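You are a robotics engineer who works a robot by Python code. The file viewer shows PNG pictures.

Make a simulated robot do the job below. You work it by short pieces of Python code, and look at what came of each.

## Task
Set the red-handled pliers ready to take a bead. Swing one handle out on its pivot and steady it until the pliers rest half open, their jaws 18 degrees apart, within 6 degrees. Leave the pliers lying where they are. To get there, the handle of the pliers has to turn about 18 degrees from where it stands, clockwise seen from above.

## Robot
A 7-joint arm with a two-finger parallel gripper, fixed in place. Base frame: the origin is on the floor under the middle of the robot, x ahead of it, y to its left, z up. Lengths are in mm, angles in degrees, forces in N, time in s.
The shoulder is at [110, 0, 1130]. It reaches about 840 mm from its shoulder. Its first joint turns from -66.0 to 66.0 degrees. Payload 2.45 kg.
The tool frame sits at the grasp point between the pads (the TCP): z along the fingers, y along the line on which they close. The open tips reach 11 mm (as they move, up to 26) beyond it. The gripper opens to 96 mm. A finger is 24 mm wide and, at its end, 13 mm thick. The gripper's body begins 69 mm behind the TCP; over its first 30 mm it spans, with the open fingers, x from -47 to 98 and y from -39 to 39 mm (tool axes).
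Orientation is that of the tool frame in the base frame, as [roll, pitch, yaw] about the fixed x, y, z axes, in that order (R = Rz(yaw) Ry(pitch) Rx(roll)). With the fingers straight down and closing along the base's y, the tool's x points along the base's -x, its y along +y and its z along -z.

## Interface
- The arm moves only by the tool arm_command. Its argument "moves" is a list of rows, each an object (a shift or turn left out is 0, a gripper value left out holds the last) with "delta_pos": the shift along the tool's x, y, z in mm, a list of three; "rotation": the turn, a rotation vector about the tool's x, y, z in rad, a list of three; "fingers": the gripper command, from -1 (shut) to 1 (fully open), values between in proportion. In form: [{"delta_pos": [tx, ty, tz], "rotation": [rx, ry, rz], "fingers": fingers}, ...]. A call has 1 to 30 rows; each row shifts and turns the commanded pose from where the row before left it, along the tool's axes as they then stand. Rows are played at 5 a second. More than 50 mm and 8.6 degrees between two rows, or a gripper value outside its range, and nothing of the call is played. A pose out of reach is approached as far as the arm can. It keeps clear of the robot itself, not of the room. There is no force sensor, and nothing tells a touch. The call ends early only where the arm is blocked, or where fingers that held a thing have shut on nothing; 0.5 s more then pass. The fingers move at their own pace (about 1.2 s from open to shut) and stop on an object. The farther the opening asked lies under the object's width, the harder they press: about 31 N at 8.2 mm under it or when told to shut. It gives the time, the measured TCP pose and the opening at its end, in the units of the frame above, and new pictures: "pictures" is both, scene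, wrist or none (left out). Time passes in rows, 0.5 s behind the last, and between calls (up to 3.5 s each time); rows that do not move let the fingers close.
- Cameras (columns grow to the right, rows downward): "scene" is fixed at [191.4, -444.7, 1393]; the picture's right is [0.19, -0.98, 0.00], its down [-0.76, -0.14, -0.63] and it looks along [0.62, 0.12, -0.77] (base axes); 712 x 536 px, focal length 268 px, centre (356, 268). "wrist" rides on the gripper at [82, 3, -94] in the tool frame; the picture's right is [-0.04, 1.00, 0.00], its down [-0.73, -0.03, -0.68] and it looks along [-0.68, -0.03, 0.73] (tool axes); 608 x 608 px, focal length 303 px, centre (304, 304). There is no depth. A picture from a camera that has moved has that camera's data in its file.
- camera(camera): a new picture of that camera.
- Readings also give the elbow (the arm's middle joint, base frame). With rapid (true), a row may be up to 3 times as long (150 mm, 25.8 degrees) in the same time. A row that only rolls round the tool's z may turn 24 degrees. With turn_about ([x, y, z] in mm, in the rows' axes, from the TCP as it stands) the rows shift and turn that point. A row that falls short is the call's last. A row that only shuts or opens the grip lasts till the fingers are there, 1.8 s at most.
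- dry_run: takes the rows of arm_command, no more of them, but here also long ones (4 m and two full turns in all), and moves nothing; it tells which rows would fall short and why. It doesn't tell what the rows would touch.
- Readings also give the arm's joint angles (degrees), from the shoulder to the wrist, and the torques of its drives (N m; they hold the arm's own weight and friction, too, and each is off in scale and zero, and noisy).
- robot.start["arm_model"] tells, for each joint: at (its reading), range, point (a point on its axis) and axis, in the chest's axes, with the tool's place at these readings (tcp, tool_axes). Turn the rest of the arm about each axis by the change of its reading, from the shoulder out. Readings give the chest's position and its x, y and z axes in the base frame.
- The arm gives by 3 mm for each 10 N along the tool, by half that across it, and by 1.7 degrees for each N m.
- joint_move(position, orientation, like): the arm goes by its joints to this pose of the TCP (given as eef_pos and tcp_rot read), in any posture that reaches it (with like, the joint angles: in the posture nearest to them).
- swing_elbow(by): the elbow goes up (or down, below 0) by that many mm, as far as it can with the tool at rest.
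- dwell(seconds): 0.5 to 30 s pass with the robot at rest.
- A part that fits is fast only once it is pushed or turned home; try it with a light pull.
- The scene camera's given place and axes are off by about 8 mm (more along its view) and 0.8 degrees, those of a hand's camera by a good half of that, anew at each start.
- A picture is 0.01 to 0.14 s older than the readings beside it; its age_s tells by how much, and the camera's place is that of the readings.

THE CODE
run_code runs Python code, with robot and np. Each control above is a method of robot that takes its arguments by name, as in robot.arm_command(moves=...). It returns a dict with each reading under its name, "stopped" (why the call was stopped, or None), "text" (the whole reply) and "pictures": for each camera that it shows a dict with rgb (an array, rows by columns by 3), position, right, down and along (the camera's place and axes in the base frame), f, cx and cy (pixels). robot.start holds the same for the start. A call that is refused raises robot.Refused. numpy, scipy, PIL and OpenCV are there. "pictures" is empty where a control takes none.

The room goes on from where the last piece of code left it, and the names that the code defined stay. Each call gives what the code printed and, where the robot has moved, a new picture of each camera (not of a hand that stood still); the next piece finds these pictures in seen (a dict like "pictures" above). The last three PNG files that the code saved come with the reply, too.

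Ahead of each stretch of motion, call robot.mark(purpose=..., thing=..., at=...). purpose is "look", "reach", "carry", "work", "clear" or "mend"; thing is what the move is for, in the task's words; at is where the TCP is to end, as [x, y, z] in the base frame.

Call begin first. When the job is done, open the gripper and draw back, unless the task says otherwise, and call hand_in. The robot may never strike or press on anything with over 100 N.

Request:
begin()

```text
The code runs in /workdir/runs/start0.
t: 0.0
eef_pos: [312.3, -393.5, 1050.9]
tcp_rot: [-179.8, 0.1, 179.9]
finger_gap: 95.6
joint angles: [40.3, 31.2, -31.3, 94.1, 18.1, 59.8, -77.1]
joint torques: [0.43, -10.11, -1.19, -3.66, 0.09, -0.13, -0.24]
elbow: [243.2, -131.7, 1394.2]
chest position: [110.1, 0.3, 1130.0]
chest axes: [[1.0, -0.0002, 0.0], [0.0002, 1.0, 0.0], [0.0, 0.0, 1.0]]
at 0 s; pictures: scene, wrist
```

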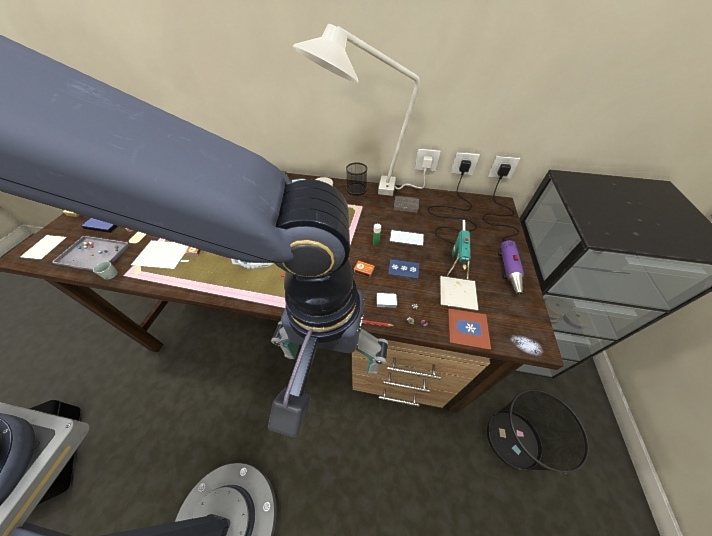

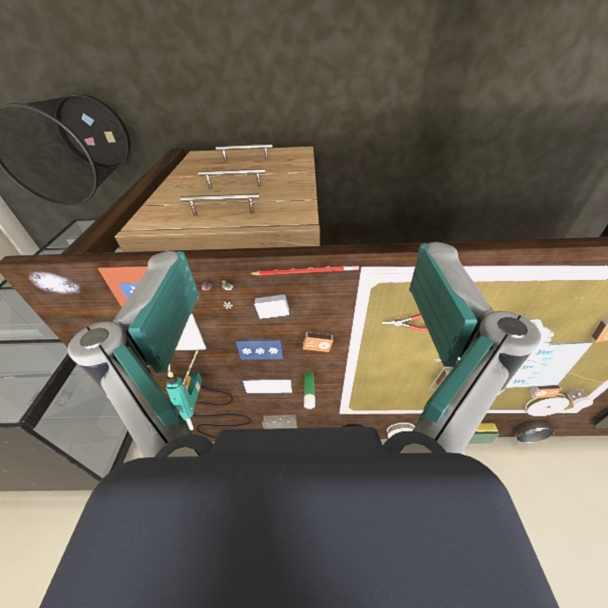

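```python
from PIL import Image
import cv2
print(robot.start.keys())
print(robot.start['text'])
print(robot.start['arm_model'])
for k,p in robot.start['pictures'].items():
    print(k,{a:b for a,b in p.items() if a!='rgb'})
P0=robot.start['pictures']
def crop(p,x0,y0,x1,y1,s,name):
    im=Image.fromarray(np.asarray(p['rgb']).astype(np.uint8)).crop((x0,y0,x1,y1)).resize(((x1-x0)*s,(y1-y0)*s),Image.BICUBIC); im.save(name)
crop(P0['wrist'],340,250,500,420,6,'a.png')
crop(P0['scene'],0,150,400,370,3,'b.png')
```

```text
dict_keys(['stopped', 'text', 't', 'eef_pos', 'tcp_rot', 'finger_gap', 'joint angles', 'joint torques', 'elbow', 'chest position', 'chest axes', 'pictures', 'arm_model'])
t: 0.0
eef_pos: [312.3, -393.5, 1050.9]
tcp_rot: [-179.8, 0.1, 179.9]
finger_gap: 95.6
joint angles: [40.3, 31.2, -31.3, 94.1, 18.1, 59.8, -77.1]
joint torques: [0.43, -10.11, -1.19, -3.66, 0.09, -0.13, -0.24]
elbow: [243.2, -131.7, 1394.2]
chest position: [110.1, 0.3, 1130.0]
chest axes: [[1.0, -0.0002, 0.0], [0.0002, 1.0, 0.0], [0.0, 0.0, 1.0]]
{'at': [40.27, 31.15, -31.27, 94.08, 18.09, 59.79, -77.06], 'range': [[-64.0, 64.0], [-84.0, 118.0], [-147.0, 147.0], [2.0, 147.0], [-164.0, 164.0], [-115.0, 115.0], [-172.0, 172.0]], 'point': [[0.0, 0.0, -116.0], [0.0, 0.0, 0.0], [38.2, -32.3, 82.8], [133.4, -132.0, 263.6], [163.3, -223.2, 238.7], [202.5, -393.8, 137.1], [202.6, -393.9, 72.1]], 'axis': [[0.0, 0.0, -1.0], [0.6464, 0.763, 0.0], [0.3947, -0.3344, 0.8558], [0.8914, 0.365, -0.2685], [0.1939, -0.8429, -0.502], [0.9745, 0.2242, 0.0001], [0.0004, -0.0013, -1.0]], 'slides': [False, False, False, False, False, False, False], 'tcp': [202.6, -394.1, -79.5], 'tool_axes': [[-1.0, -0.0002, -0.0004], [-0.0002, 1.0, -0.0013], [0.0004, -0.0013, -1.0]]}
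scene {'position': array([ 191.4, -444.7, 1393. ]), 'right': array([ 0.1852, -0.9827,  0.    ]), 'down': array([-0.7607, -0.1433, -0.6331]), 'along': array([ 0.6222,  0.1172, -0.7741]), 'f': 267.9, 'cx': 356.0, 'cy': 268.0, 'age_s': 0.047}
wrist {'position': array([ 231.2, -389.4, 1143.6]), 'right': array([ 0.0399,  0.9992, -0.0015]), 'down': array([ 0.7343, -0.0283,  0.6782]), 'along': array([ 0.6776, -0.0281, -0.7349]), 'f': 302.7, 'cx': 304.0, 'cy': 304.0, 'age_s': 0.048}
at 0 s; pictures: a.png, b.png
```

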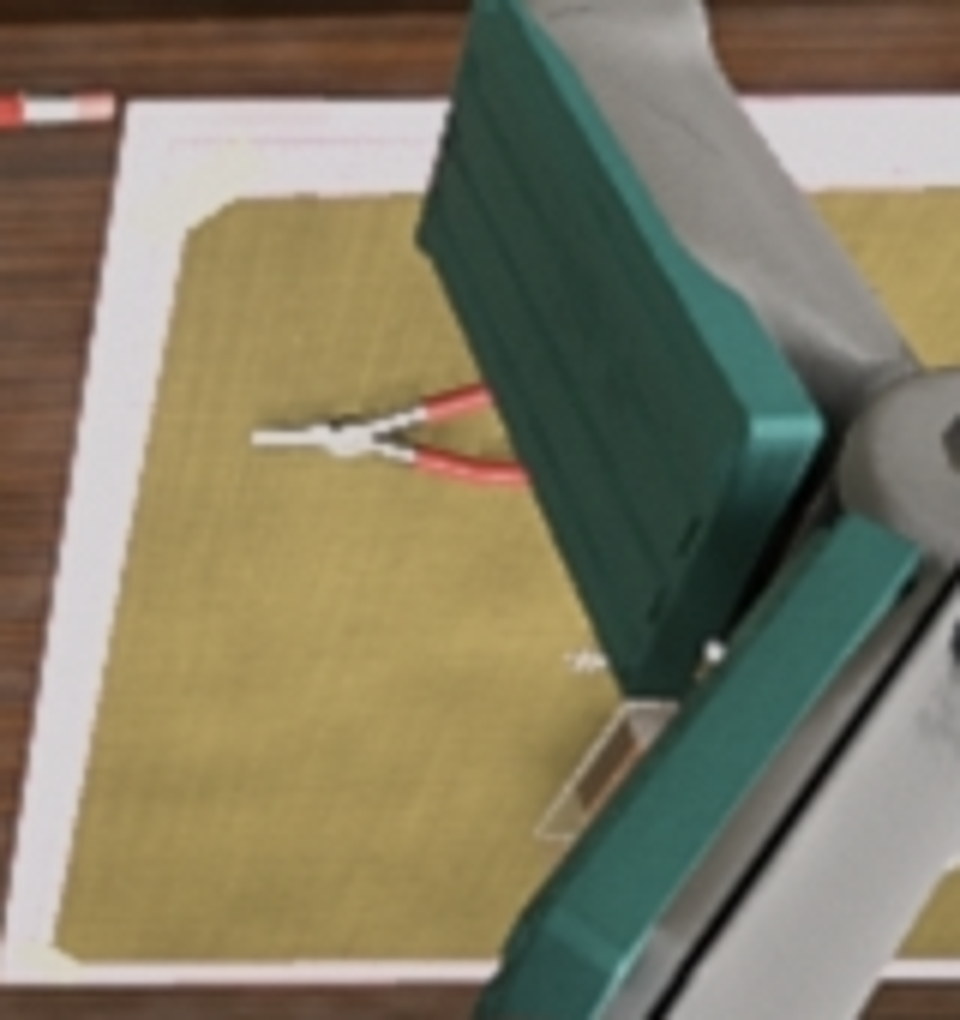

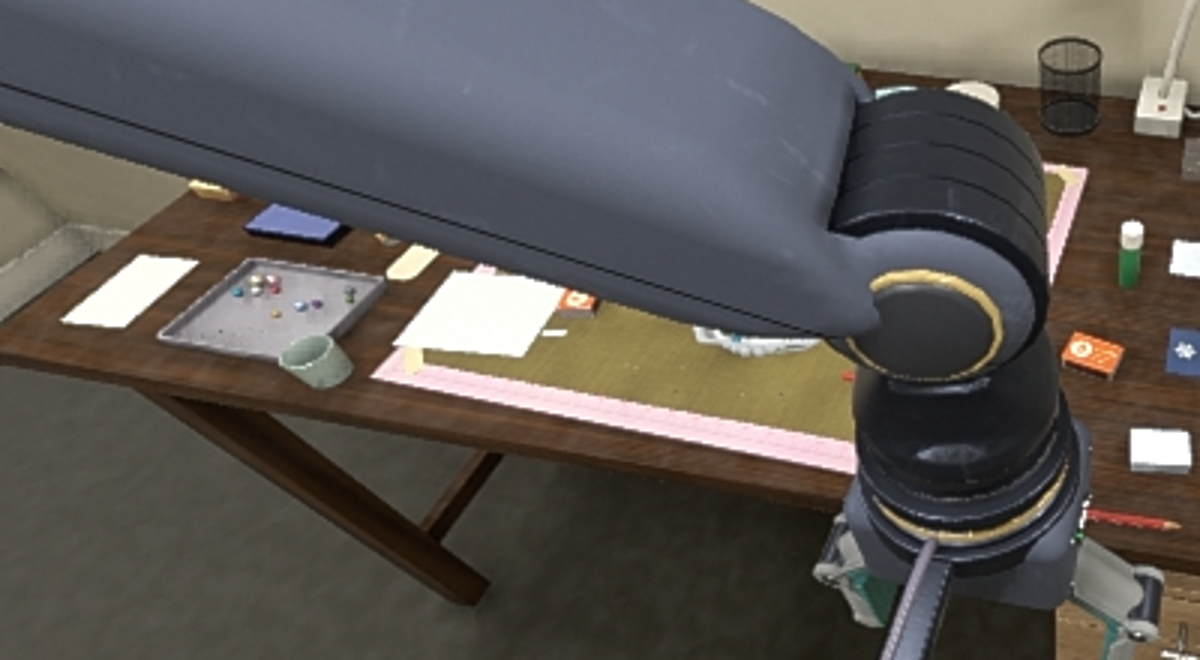

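```python
def ray(p,u,v):
    d=np.array(p['along'])+np.array(p['right'])*(u-p['cx'])/p['f']+np.array(p['down'])*(v-p['cy'])/p['f']
    return np.array(p['position'],float),d/np.linalg.norm(d)
def tri(obs):
    A=np.zeros((3,3));b=np.zeros(3)
    rs=[ray(*o) for o in obs]
    for o,d in rs:
        M=np.eye(3)-np.outer(d,d);A+=M;b+=M@o
    x=np.linalg.solve(A,b)
    return x,[round(float(np.linalg.norm(np.cross(x-o,d))),1) for o,d in rs]
def onz(p,u,v,z):
    o,d=ray(p,u,v);return o+d*(z-o[2])/d[2]
def proj(p,X):
    d=np.asarray(X,float)-np.array(p['position'])
    z=d@np.array(p['along'])
    return np.stack([p['cx']+p['f']*(d@np.array(p['right']))/z,p['cy']+p['f']*(d@np.array(p['down']))/z],-1)
np.set_printoptions(precision=2,suppress=True)
S,W=P0['scene'],P0['wrist']
for n,s,w in [('pencil tip',(393.5,325),(251,273.5)),('mat corner',(362.7,206),(340,414)),('snow',(404,268.5),(260,350.5)),('small snow',(415,306),(228,305)),('white',(407,238),(267.5,386)),('bead',(424,323),(207,286))]:
    print(n,*tri([(S,*s),(W,*w)]))
for z in (740,750,760):
    print(z,onz(W,382,323,z),onz(W,398,323,z),onz(S,281,275.5,z))
```

```text
pencil tip [ 533.76 -485.25  743.73] [6.2, 6.2]
mat corner [1038.78 -316.44  729.22] [4.7, 4.7]
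snow [ 739.25 -499.19  738.97] [5.6, 5.6]
small snow [ 604.98 -539.03  741.29] [6.2, 6.2]
white [ 881.59 -500.24  735.65] [6.0, 6.0]
bead [ 551.2  -562.56  750.74] [5.3, 5.3]
740 [ 658.84 -256.79  740.  ] [ 660.02 -226.04  740.  ] [ 644.19 -124.48  740.  ]
750 [ 648.24 -260.08  750.  ] [ 649.39 -230.09  750.  ] [ 637.26 -129.38  750.  ]
760 [ 637.65 -263.36  760.  ] [ 638.77 -234.14  760.  ] [ 630.33 -134.28  760.  ]
at 0 s; pictures: none, as the robot has not moved
```

```python
from scipy.spatial.transform import Rotation as Rot, Slerp
def Rm(rpy): return Rot.from_euler('xyz',rpy,degrees=True)
def g2f(g): return float(np.clip(g/96*2-1,-1,1))
cmd={'p':np.array(robot.start['eef_pos'],float),'R':Rm(robot.start['tcp_rot'])}
def rows_from(poses,p=None,R=None):
    p=cmd['p'].copy() if p is None else p; R=cmd['R'] if R is None else R
    out=[]
    for q,Q,f in poses:
        r={'delta_pos':[float(a) for a in R.inv().apply(q-p)],'rotation':[float(a) for a in (R.inv()*Q).as_rotvec()]}
        if f is not None: r['fingers']=f
        out.append(r);p=np.array(q,float);R=Q
    return out
def ease(n): 
    t=np.arange(1,n+1)/n; return t*t*(3-2*t)
def line(q,Q,n,f=None,ctrl=None):
    sl=Slerp([0,1],Rot.concatenate([cmd['R'],Q]));q=np.array(q,float);p=cmd['p']
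    c=(p+q)/2 if ctrl is None else np.array(ctrl,float)
    return [((1-s)**2*p+2*s*(1-s)*c+s*s*q,sl(min(s,1)),f) for s in ease(n)]
def play(poses,pictures='both'):
    r=robot.arm_command(moves=rows_from(poses),pictures=pictures)
    cmd['p']=np.array(poses[-1][0],float);cmd['R']=poses[-1][1]
    print(r['text']);print('stopped',r['stopped']);return r
path=line([655,-155,860],Rm([180,0,90]),18,g2f(60),ctrl=[600,-190,1010])
print(robot.dry_run(moves=rows_from(path))['text'])
print(max(np.linalg.norm(r['delta_pos']) for r in rows_from(path)),max(np.degrees(np.linalg.norm(r['rotation'])) for r in rows_from(path)))
```

```text
every row is in reach
42.524150332007416 7.460840415454904
at 0 s; pictures: scene, wrist
```

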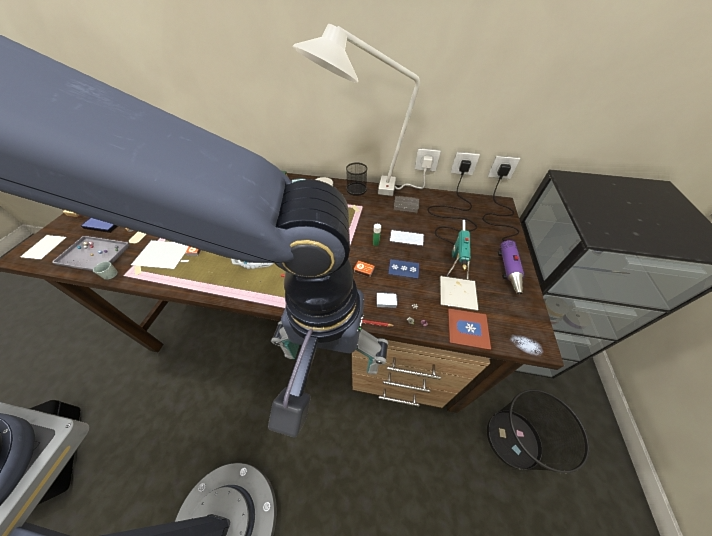

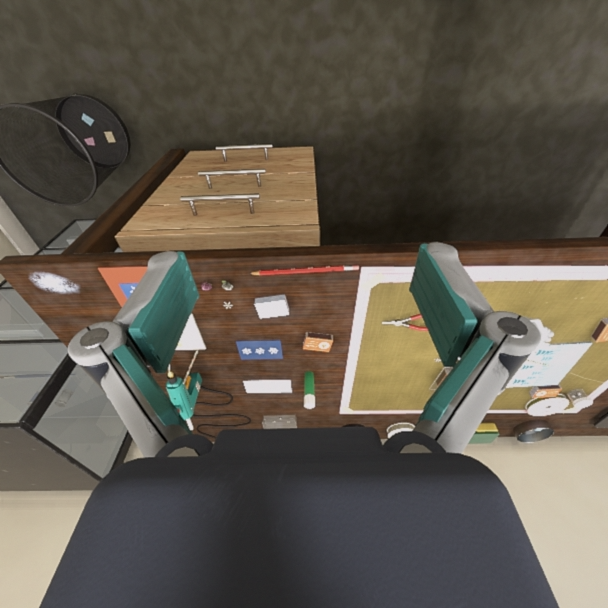

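```python
robot.mark(purpose='reach',thing='handle of the red-handled pliers',at=[655,-155,860])
r1=play(path)
P1=r1['pictures']
print({a:b for a,b in P1['wrist'].items() if a!='rgb'})
crop(P1['wrist'],200,90,410,330,5,'a.png')
crop(P1['scene'],230,190,370,310,6,'b.png')
```

```text
t: 4.1
eef_pos: [653.3, -154.5, 860.3]
tcp_rot: [-179.8, -0.2, 90.2]
finger_gap: 60.2
joint angles: [-0.7, 72.9, -37.6, 58.3, 42.0, 61.0, 54.1]
joint torques: [-0.08, -14.56, -1.74, -3.05, 0.12, -0.23, -0.26]
elbow: [424.2, -11.3, 1202.3]
joints allow a turn about the tool's z of: [120.0, -260.0]
chest position: [110.1, 0.3, 1130.0]
chest axes: [[1.0, 0.0, 0.0], [0.0, 1.0, 0.0], [0.0, 0.0, 1.0]]
stopped None
{'position': array([657.1, -73.1, 953. ]), 'right': array([ 1.  , -0.04, -0.01]), 'down': array([-0.03, -0.74,  0.68]), 'along': array([-0.03, -0.68, -0.74]), 'f': 302.7, 'cx': 304.0, 'cy': 304.0, 'age_s': 0.048}
at 4 s; pictures: scene, wrist, a.png, b.png
```

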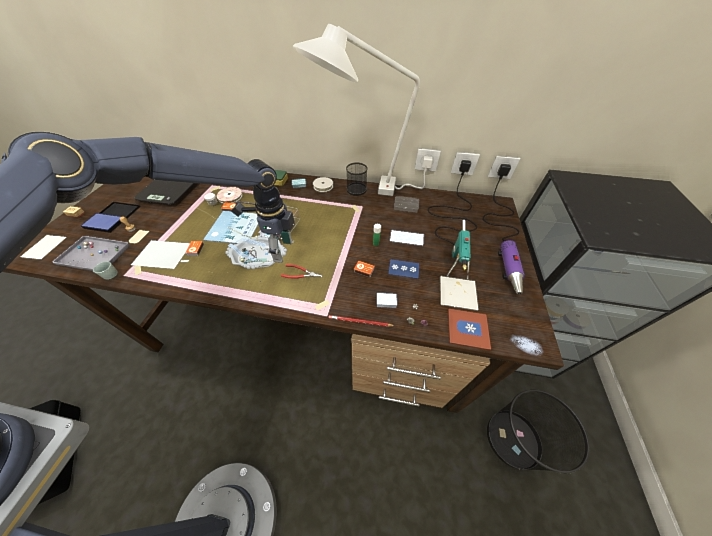

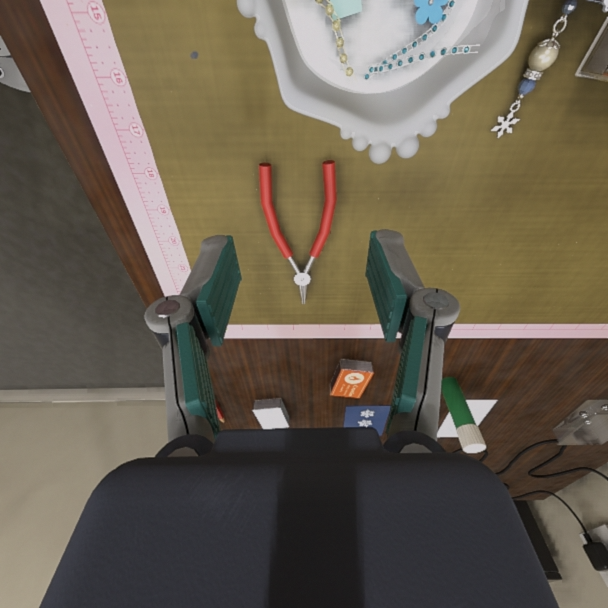

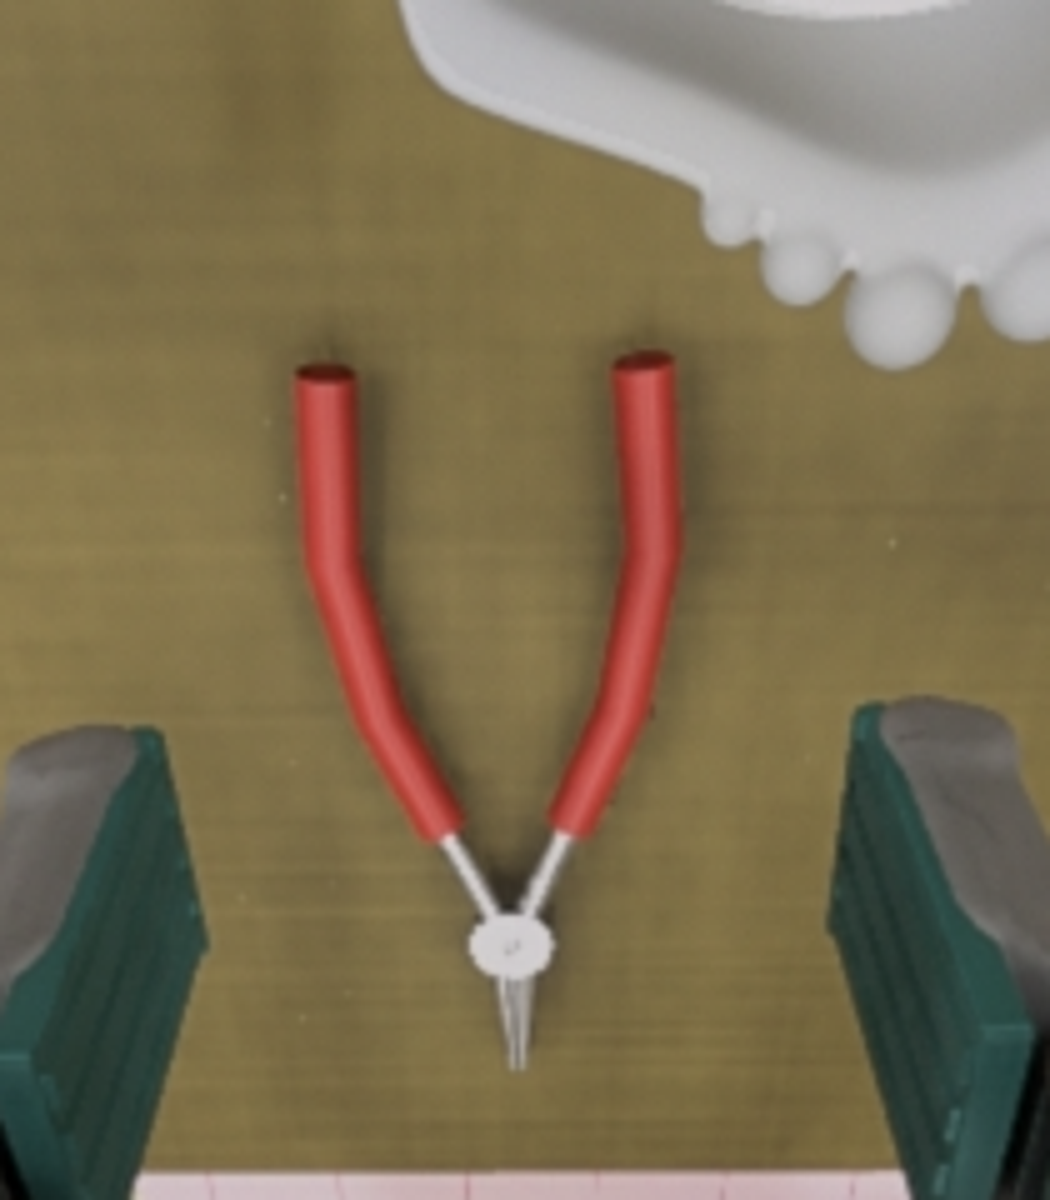

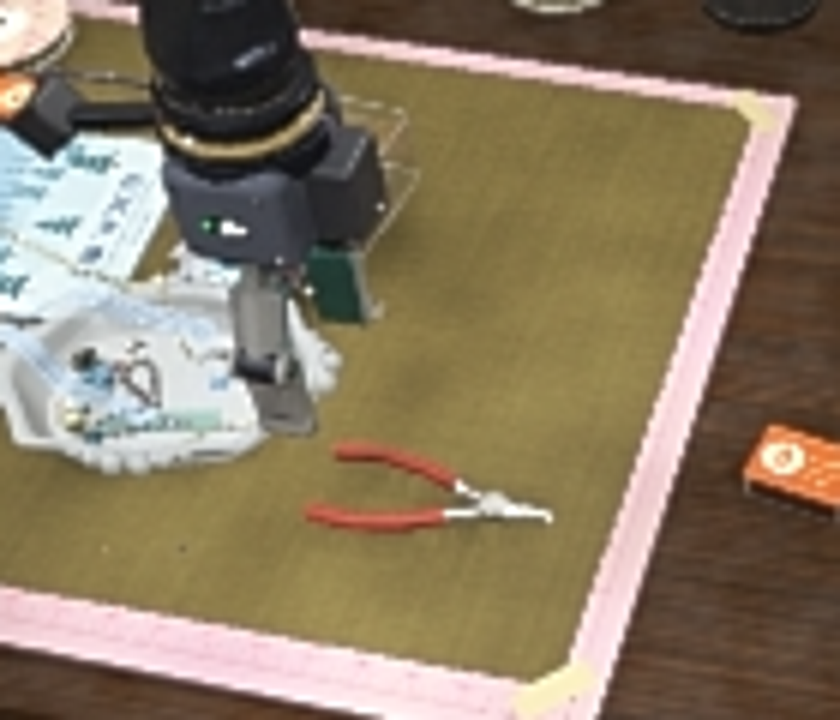

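```python
W1=P1['wrist'];S1=P1['scene']
crop(W,220,255,400,425,6,'a.png')
crop(W1,240,310,500,460,5,'b.png')
crop(S1,270,195,440,335,7,'c.png')
```

```text
at 4 s; pictures: a.png, b.png, c.png
```

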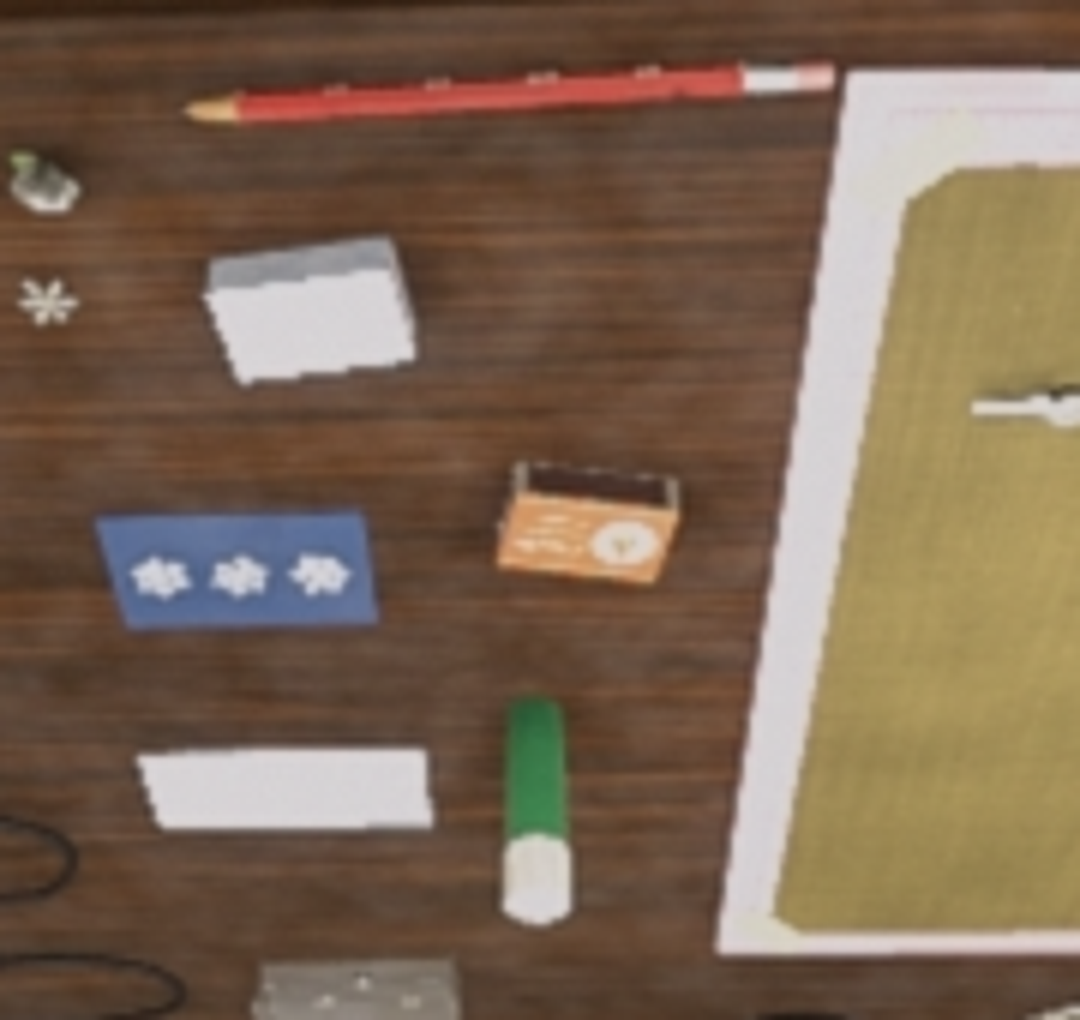

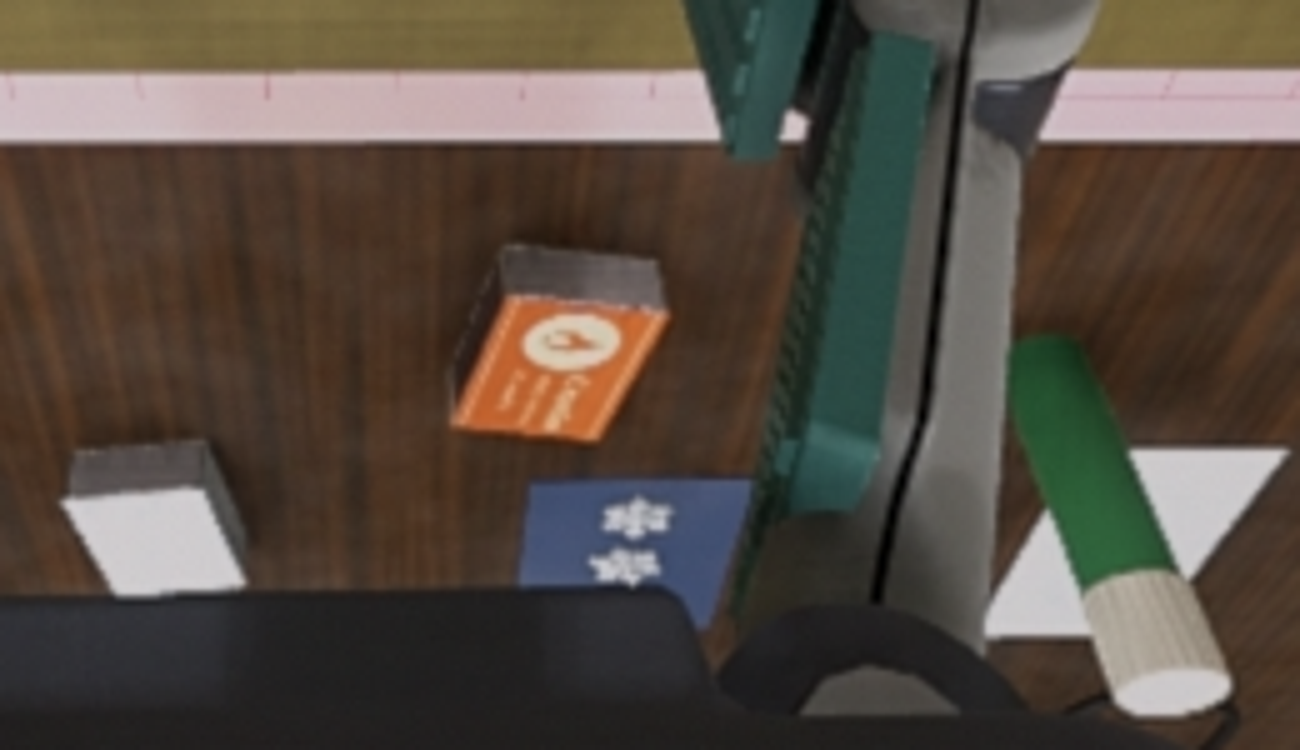

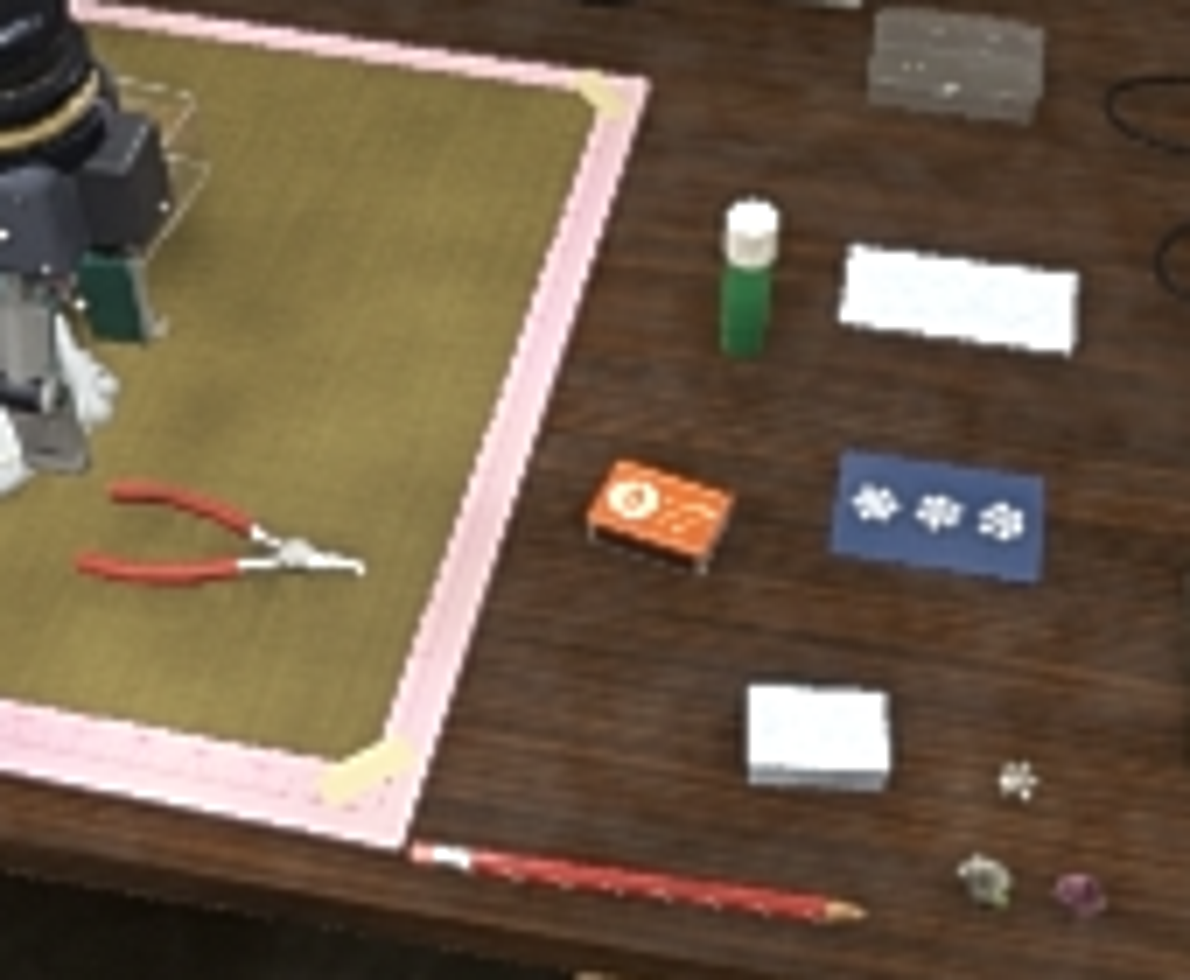

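```python
crop(W1,330,0,608,190,4,'d.png')
crop(W1,130,210,480,360,4,'e.png')
crop(W,110,225,500,385,4,'f.png')
```

```text
at 4 s; pictures: d.png, e.png, f.png
```

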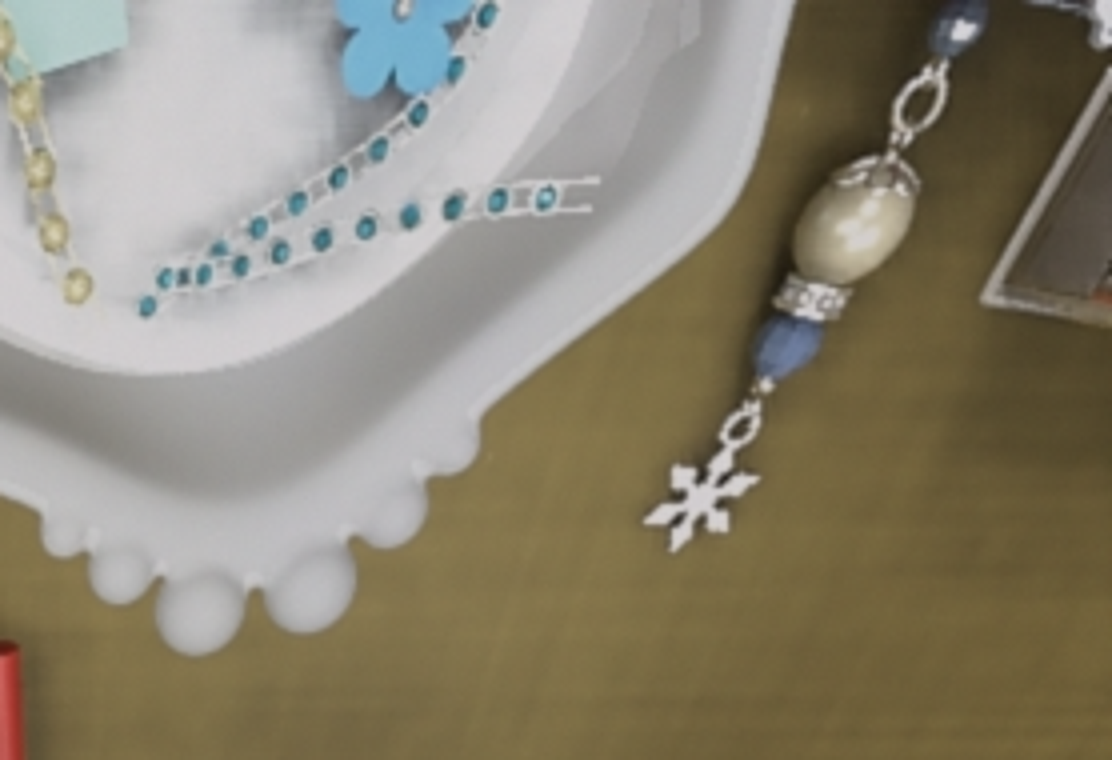

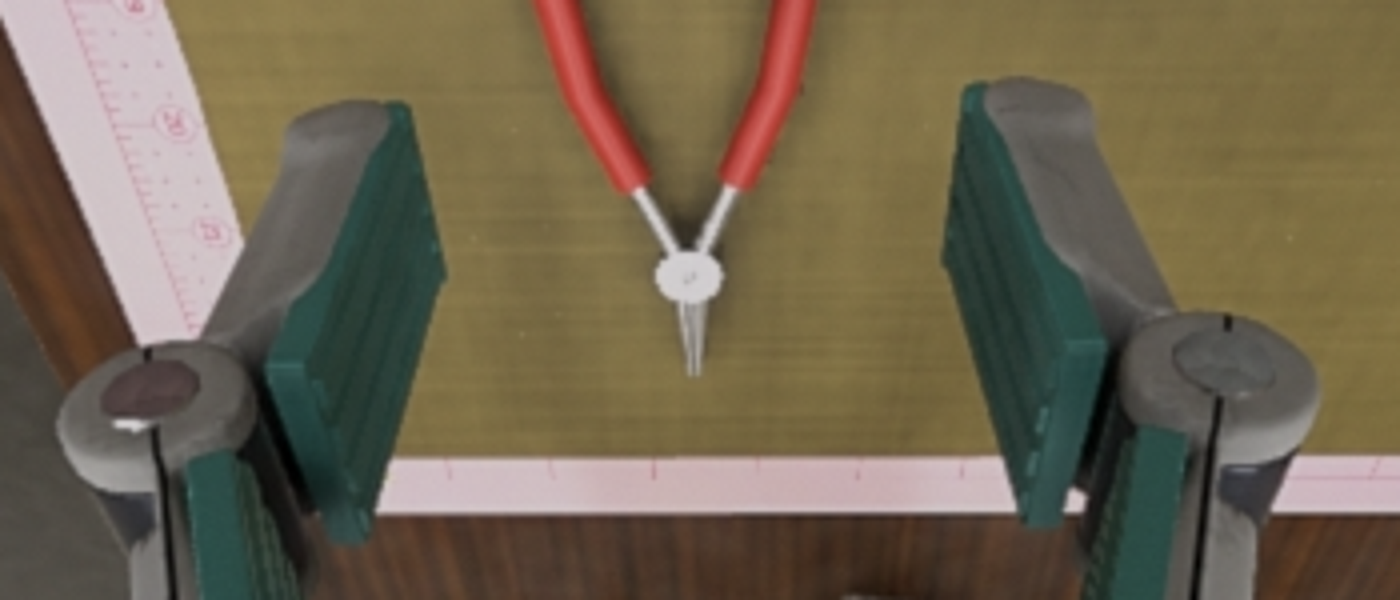

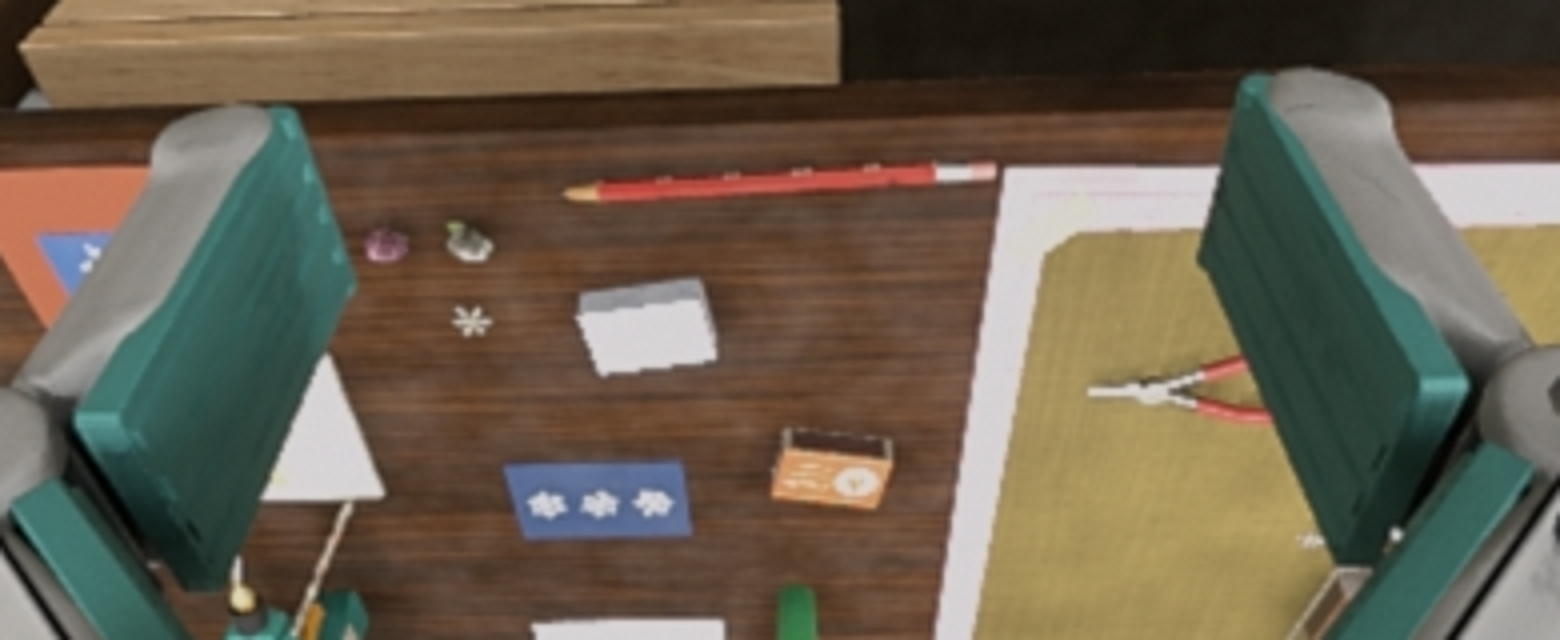

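```python
from scipy.optimize import least_squares
def mk(view,x0,y0,s): return lambda u,v:(view,x0+u/s,y0+v/s)
A=mk('W0',220,255,6);B=mk('W1',240,310,5);C=mk('S',270,195,7);D=mk('W1',330,0,4);E=mk('W1',130,210,4);F=mk('W0',110,225,4);G=mk('W1',200,90,5)
views={'S':S,'W0':W,'W1':W1}
feat={'logo':[A(624,543),B(571,342),C(633,498)],
'm1':[A(679,513),B(507,296),C(589,520)],'m2':[A(656,584),B(670,314),C(620,461)],'m3':[A(497,567),B(599,441),C(735,493)],'m4':[A(515,491),B(452,427),C(707,556)],
'c1':[A(361,511),B(529,480),C(831,550)],'c2':[A(378,622),C(844,451)],'c3':[A(96,516),C(1039,582)],'c4':[A(127,630),C(1045,477)],
's1':[A(320,574),B(637,517),C(876,503)],'s2':[A(240,576),B(626,567),C(939,512)],'s3':[A(161,578),C(1001,521)],
'b1':[A(398,266),B(62,499),C(748,766)],'b2':[A(417,359),B(203,486),C(748,684)],'b3':[A(240,384),B(247,584),C(888,691)],
'p1':[A(435,827),B(1290,449),C(849,244)],'p2':[A(426,748),C(839,322)],'p3':[A(136,755),C(1073,355)],'p4':[A(160,828),C(1079,272)],
'glue':[A(537,902),B(1171,691),C(752,217)],'mat1':[A(847,70),C(404,850)],'mat2':[A(717,952),C(651,78)],
'tip':[F(1088,393),E(694,376),C(364,568)],'pivot':[F(1152,393),E(689,277),C(296,551)],
'pend':[F(1312,541),D(701,500)],'ssn':[A(47,302),C(1018,779)],'pencil':[A(185,111),C(868,913)],
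'hn':[F(1203,374),E(634,188),C(240,568)],'hf':[F(1198,406),E(736,186),C(252,530)],
'en':[G(326,373),C(77,563)],'ef':[G(643,361),C(109,492)]}
fing=[(60.2,[E(410,104),E(447,276),E(964,86),E(942,260)]),(95.6,[F(296,110),F(357,288),F(1242,77),F(1198,260)])]
def camtool(p,r):
    R=Rm(r['tcp_rot']).inv()
    return dict(position=R.apply(np.array(p['position'])-r['eef_pos']),right=R.apply(p['right']),down=R.apply(p['down']),along=R.apply(p['along']),f=p['f'],cx=p['cx'],cy=p['cy'])
CT=camtool(W1,r1);print(CT);print(camtool(W,robot.start))
def corr(p,e):
    M=np.stack([p['right'],p['down'],p['along']],1);q=dict(p)
    q['position']=np.array(p['position'])+M@e[:3]
    M=M@Rot.from_rotvec(np.radians(e[3:6])).as_matrix()
    q['right'],q['down'],q['along']=M.T;return q
def BA(verbose=True):
    names=list(feat);wv=[k for k in views if k!='S']
    X0=np.array([tri([(views[v],a,b) for v,a,b in feat[n]])[0] for n in names])
    nf=len(fing);o=12+6*len(wv)
    def cams(x):
        c={'S':corr(S,x[:6])}
        for i,k in enumerate(wv): c[k]=corr(corr(views[k],x[6:12]),x[12+6*i:18+6*i])
        return c
    def res(x):
        c=cams(x);r=[x[:6]/[5,5,8,.5,.5,.5],x[6:12]/[3,3,4,.3,.3,.3]]
        for i in range(len(wv)): r.append(x[12+6*i:18+6*i]/[.4,.4,.4,.1,.1,.1])
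        ct=corr(CT,x[6:12]);w=x[o]
        for j,(g,pts) in enumerate(fing):
            z=x[o+1+j]
            for (sx,sy),pt in zip([(1,-1),(-1,-1),(1,1),(-1,1)],pts):
                r.append((proj(ct,[sx*w,sy*g/2,z])-pt[1:])/1.0)
        r.append([(w-11.5)/1.0])
        X=x[o+1+nf:].reshape(-1,3)
        for n,P in zip(names,X):
            for v,a,b in feat[n]: r.append((proj(c[v],P)-[a,b])/0.4)
        fl=[X[names.index(n),2] for n in ['c1','c2','c3','c4','p1','p2','p3','p4']]
        r.append((np.array(fl)-np.mean(fl))/0.5)
        return np.concatenate(r)
    x0=np.concatenate([np.zeros(o),[11.5],[20]*nf,X0.ravel()])
    s=least_squares(res,x0,loss='soft_l1');x=s.x
    sd=np.sqrt(np.diag(np.linalg.inv(s.jac.T@s.jac)))
    print('cost',s.cost,len(s.fun),'scene',x[:6],'wrist',x[6:12],sd[6:12],'fing',x[o:o+1+nf],sd[o:o+1+nf])
    X=dict(zip(names,x[o+1+nf:].reshape(-1,3)));SD=dict(zip(names,sd[o+1+nf:].reshape(-1,3)))
    if verbose:
        for n in names: print(n,X[n],SD[n])
    return x,cams(x),X
xba,cams,X=BA()
```

```text
{'position': array([ 81.71,   3.76, -92.43]), 'right': array([-0.04,  1.  ,  0.  ]), 'down': array([-0.73, -0.03, -0.68]), 'along': array([-0.68, -0.03,  0.73]), 'f': 302.7, 'cx': 304.0, 'cy': 304.0}
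{'position': array([ 80.95,   3.63, -92.85]), 'right': array([-0.04,  1.  , -0.  ]), 'down': array([-0.74, -0.03, -0.68]), 'along': array([-0.68, -0.02,  0.74]), 'f': 302.7, 'cx': 304.0, 'cy': 304.0}
cost 12.730076995952457 207 scene [ 1.08  5.2   1.28 -0.08  0.33  0.2 ] wrist [ 0.77  3.12  1.32 -0.06  0.    0.  ] [0.46 2.85 3.05 0.17 0.16 0.14] fing [11.87 23.07 11.03] [0.21 4.21 4.19]
logo [ 701.27 -368.73  761.68] [0.93 1.31 4.5 ]
m1 [ 686.32 -351.25  761.47] [0.88 1.25 4.48]
m2 [ 722.02 -358.29  761.95] [0.94 1.33 4.51]
m3 [ 711.23 -411.13  761.93] [1.05 1.35 4.53]
m4 [ 675.37 -404.12  761.38] [1.   1.31 4.5 ]
c1 [ 698.12 -455.94  747.6 ] [1.14 1.47 4.61]
c2 [ 758.16 -455.8   747.75] [1.93 1.5  4.68]
c3 [ 697.52 -545.38  747.7 ] [1.84 1.66 4.68]
c4 [ 759.18 -546.16  747.76] [2.1  1.72 4.68]
s1 [ 728.39 -473.02  749.47] [1.23 1.48 4.61]
s2 [ 727.86 -500.73  750.22] [1.3  1.53 4.63]
s3 [ 724.8  -527.31  752.63] [5.19 2.   6.48]
b1 [ 576.44 -434.22  762.18] [1.09 1.39 4.48]
b2 [ 613.24 -430.36  761.74] [1.04 1.26 4.47]
b3 [ 620.65 -484.6   761.87] [1.19 1.33 4.54]
p1 [ 894.83 -444.66  747.8 ] [1.64 1.62 4.67]
p2 [ 839.02 -444.61  747.71] [2.13 1.64 4.68]
p3 [ 838.33 -557.    747.77] [2.5  1.84 4.68]
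p4 [ 893.83 -557.53  747.66] [2.73 1.93 4.68]
glue [ 818.54 -401.44  825.51] [1.22 1.41 4.46]
mat1 [ 525.48 -308.86  744.63] [5.16 1.95 8.59]
mat2 [1009.63 -325.29  745.43] [10.22  1.97  7.64]
tip [ 648.94 -260.72  754.25] [0.73 1.13 4.47]
pivot [ 649.11 -231.26  755.86] [0.69 1.09 4.48]
pend [ 773.63 -124.44  750.35] [1.55 0.9  5.06]
ssn [ 596.71 -540.1   750.12] [4.22 2.09 6.66]
pencil [ 527.16 -487.39  751.41] [4.15 1.74 7.31]
hn [ 639.1  -209.76  754.46] [0.68 1.02 4.49]
hf [ 659.08 -208.86  756.11] [0.66 1.06 4.52]
en [ 629.52 -140.19  754.1 ] [0.72 0.89 4.75]
ef [ 669.49 -140.18  754.31] [0.63 0.95 4.91]
at 4 s; pictures: none, as the robot has not moved
```

```python
def topview(cam,z,x0=600,x1=740,y0=-275,y1=-105,s=6):
    xs=x0+(np.arange((x1-x0)*s)+.5)/s; ys=y1-(np.arange((y1-y0)*s)+.5)/s
    XX,YY=np.meshgrid(xs,ys);uv=proj(cam,np.stack([XX,YY,np.full_like(XX,z)],-1))-0.5
    im=cv2.remap(np.asarray(cam['rgb']).astype(np.uint8),uv[...,0].astype(np.float32),uv[...,1].astype(np.float32),cv2.INTER_CUBIC)
    return im,xs,ys
def grid(im,xs,ys,name):
    im=im.copy()
    for x in range(int(np.ceil(xs[0]/20))*20,int(xs[-1]),20):
        c=int(np.argmin(abs(xs-x)));im[::3,c]=0;cv2.putText(im,str(x),(c+2,14),0,.45,(0,0,255),1)
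    for y in range(int(np.ceil(ys[-1]/20))*20,int(ys[0]),20):
        c=int(np.argmin(abs(ys-y)));im[c,::3]=0;cv2.putText(im,str(y),(2,c-2),0,.45,(0,0,255),1)
    Image.fromarray(im).save(name)
def redmask(im):
    f=im.astype(float);return (f[...,0]>1.55*f[...,1])&(f[...,0]>60)
im,xs,ys=topview(cams['W1'],754.3);grid(im,xs,ys,'a.png');T1=(im,xs,ys)
m=redmask(im)
for y in range(-142,-210,-4):
    row=m[np.argmin(abs(ys-y))];a=xs[row&(xs<649)];b=xs[row&(xs>649)]
    print(y,np.array([a.min(),a.max(),b.min(),b.max()]),'gap %.1f mid %.1f'%(b.min()-a.max(),(b.min()+a.max())/2))
```

```text
-142 [625.25 633.42 665.42 673.75] gap 32.0 mid 649.4
-146 [624.75 633.25 665.75 674.08] gap 32.5 mid 649.5
-150 [624.42 632.92 666.08 674.42] gap 33.2 mid 649.5
-154 [624.08 632.42 666.42 674.75] gap 34.0 mid 649.4
-158 [623.75 632.08 666.75 675.08] gap 34.7 mid 649.4
-162 [623.42 631.75 667.08 675.42] gap 35.3 mid 649.4
-166 [623.42 631.92 666.75 675.25] gap 34.8 mid 649.3
-170 [624.08 632.75 666.25 674.58] gap 33.5 mid 649.5
-174 [624.75 633.25 665.58 674.08] gap 32.3 mid 649.4
-178 [625.25 634.08 664.92 673.42] gap 30.8 mid 649.5
-182 [626.08 634.58 664.25 672.75] gap 29.7 mid 649.4
-186 [626.75 635.42 663.58 671.92] gap 28.2 mid 649.5
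-190 [627.42 636.75 662.25 671.58] gap 25.5 mid 649.5
-194 [629.08 638.25 660.58 669.75] gap 22.3 mid 649.4
-198 [630.42 639.92 658.75 668.08] gap 18.8 mid 649.3
-202 [631.92 641.42 657.42 666.58] gap 16.0 mid 649.4
-206 [633.75 642.92 655.75 664.75] gap 12.8 mid 649.3
at 4 s; pictures: a.png
```

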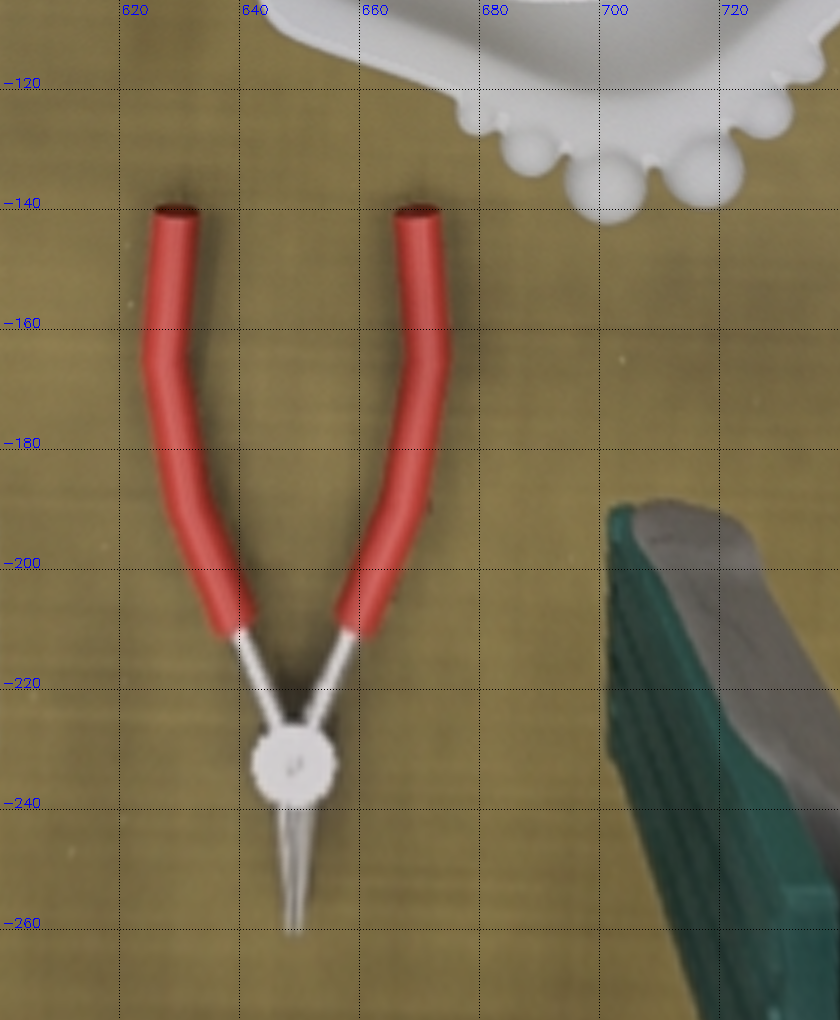

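```python
def sync(r):
    cmd['p']=np.array(r['eef_pos'],float);cmd['R']=Rm(r['tcp_rot'])
sync(r1)
robot.mark(purpose='reach',thing='handle of the red-handled pliers',at=[649.4,-160,797])
r2=play(line([649.4,-160,797],Rm([180,0,90]),7,-1.0,ctrl=[649.4,-160,835]))
W2=robot.camera(camera='wrist')['pictures']['wrist']
crop(W2,200,160,410,380,5,'a.png')
crop(W2,100,0,608,250,3,'b.png')
```

```text
t: 5.8
eef_pos: [649.9, -158.6, 796.9]
tcp_rot: [-180.0, 0.1, 90.1]
finger_gap: 0.0
joint angles: [1.2, 80.0, -35.1, 55.3, 43.3, 55.8, 53.9]
joint torques: [0.57, -14.61, -1.74, -2.87, 0.15, -0.22, -0.26]
elbow: [434.1, -23.3, 1165.3]
joints allow a turn about the tool's z of: [120.0, -260.0]
chest position: [110.1, 0.3, 1130.0]
chest axes: [[1.0, 0.0, 0.0], [0.0, 1.0, 0.0], [0.0, 0.0, 1.0]]
stopped None
at 6 s; pictures: scene, wrist, a.png, b.png
```

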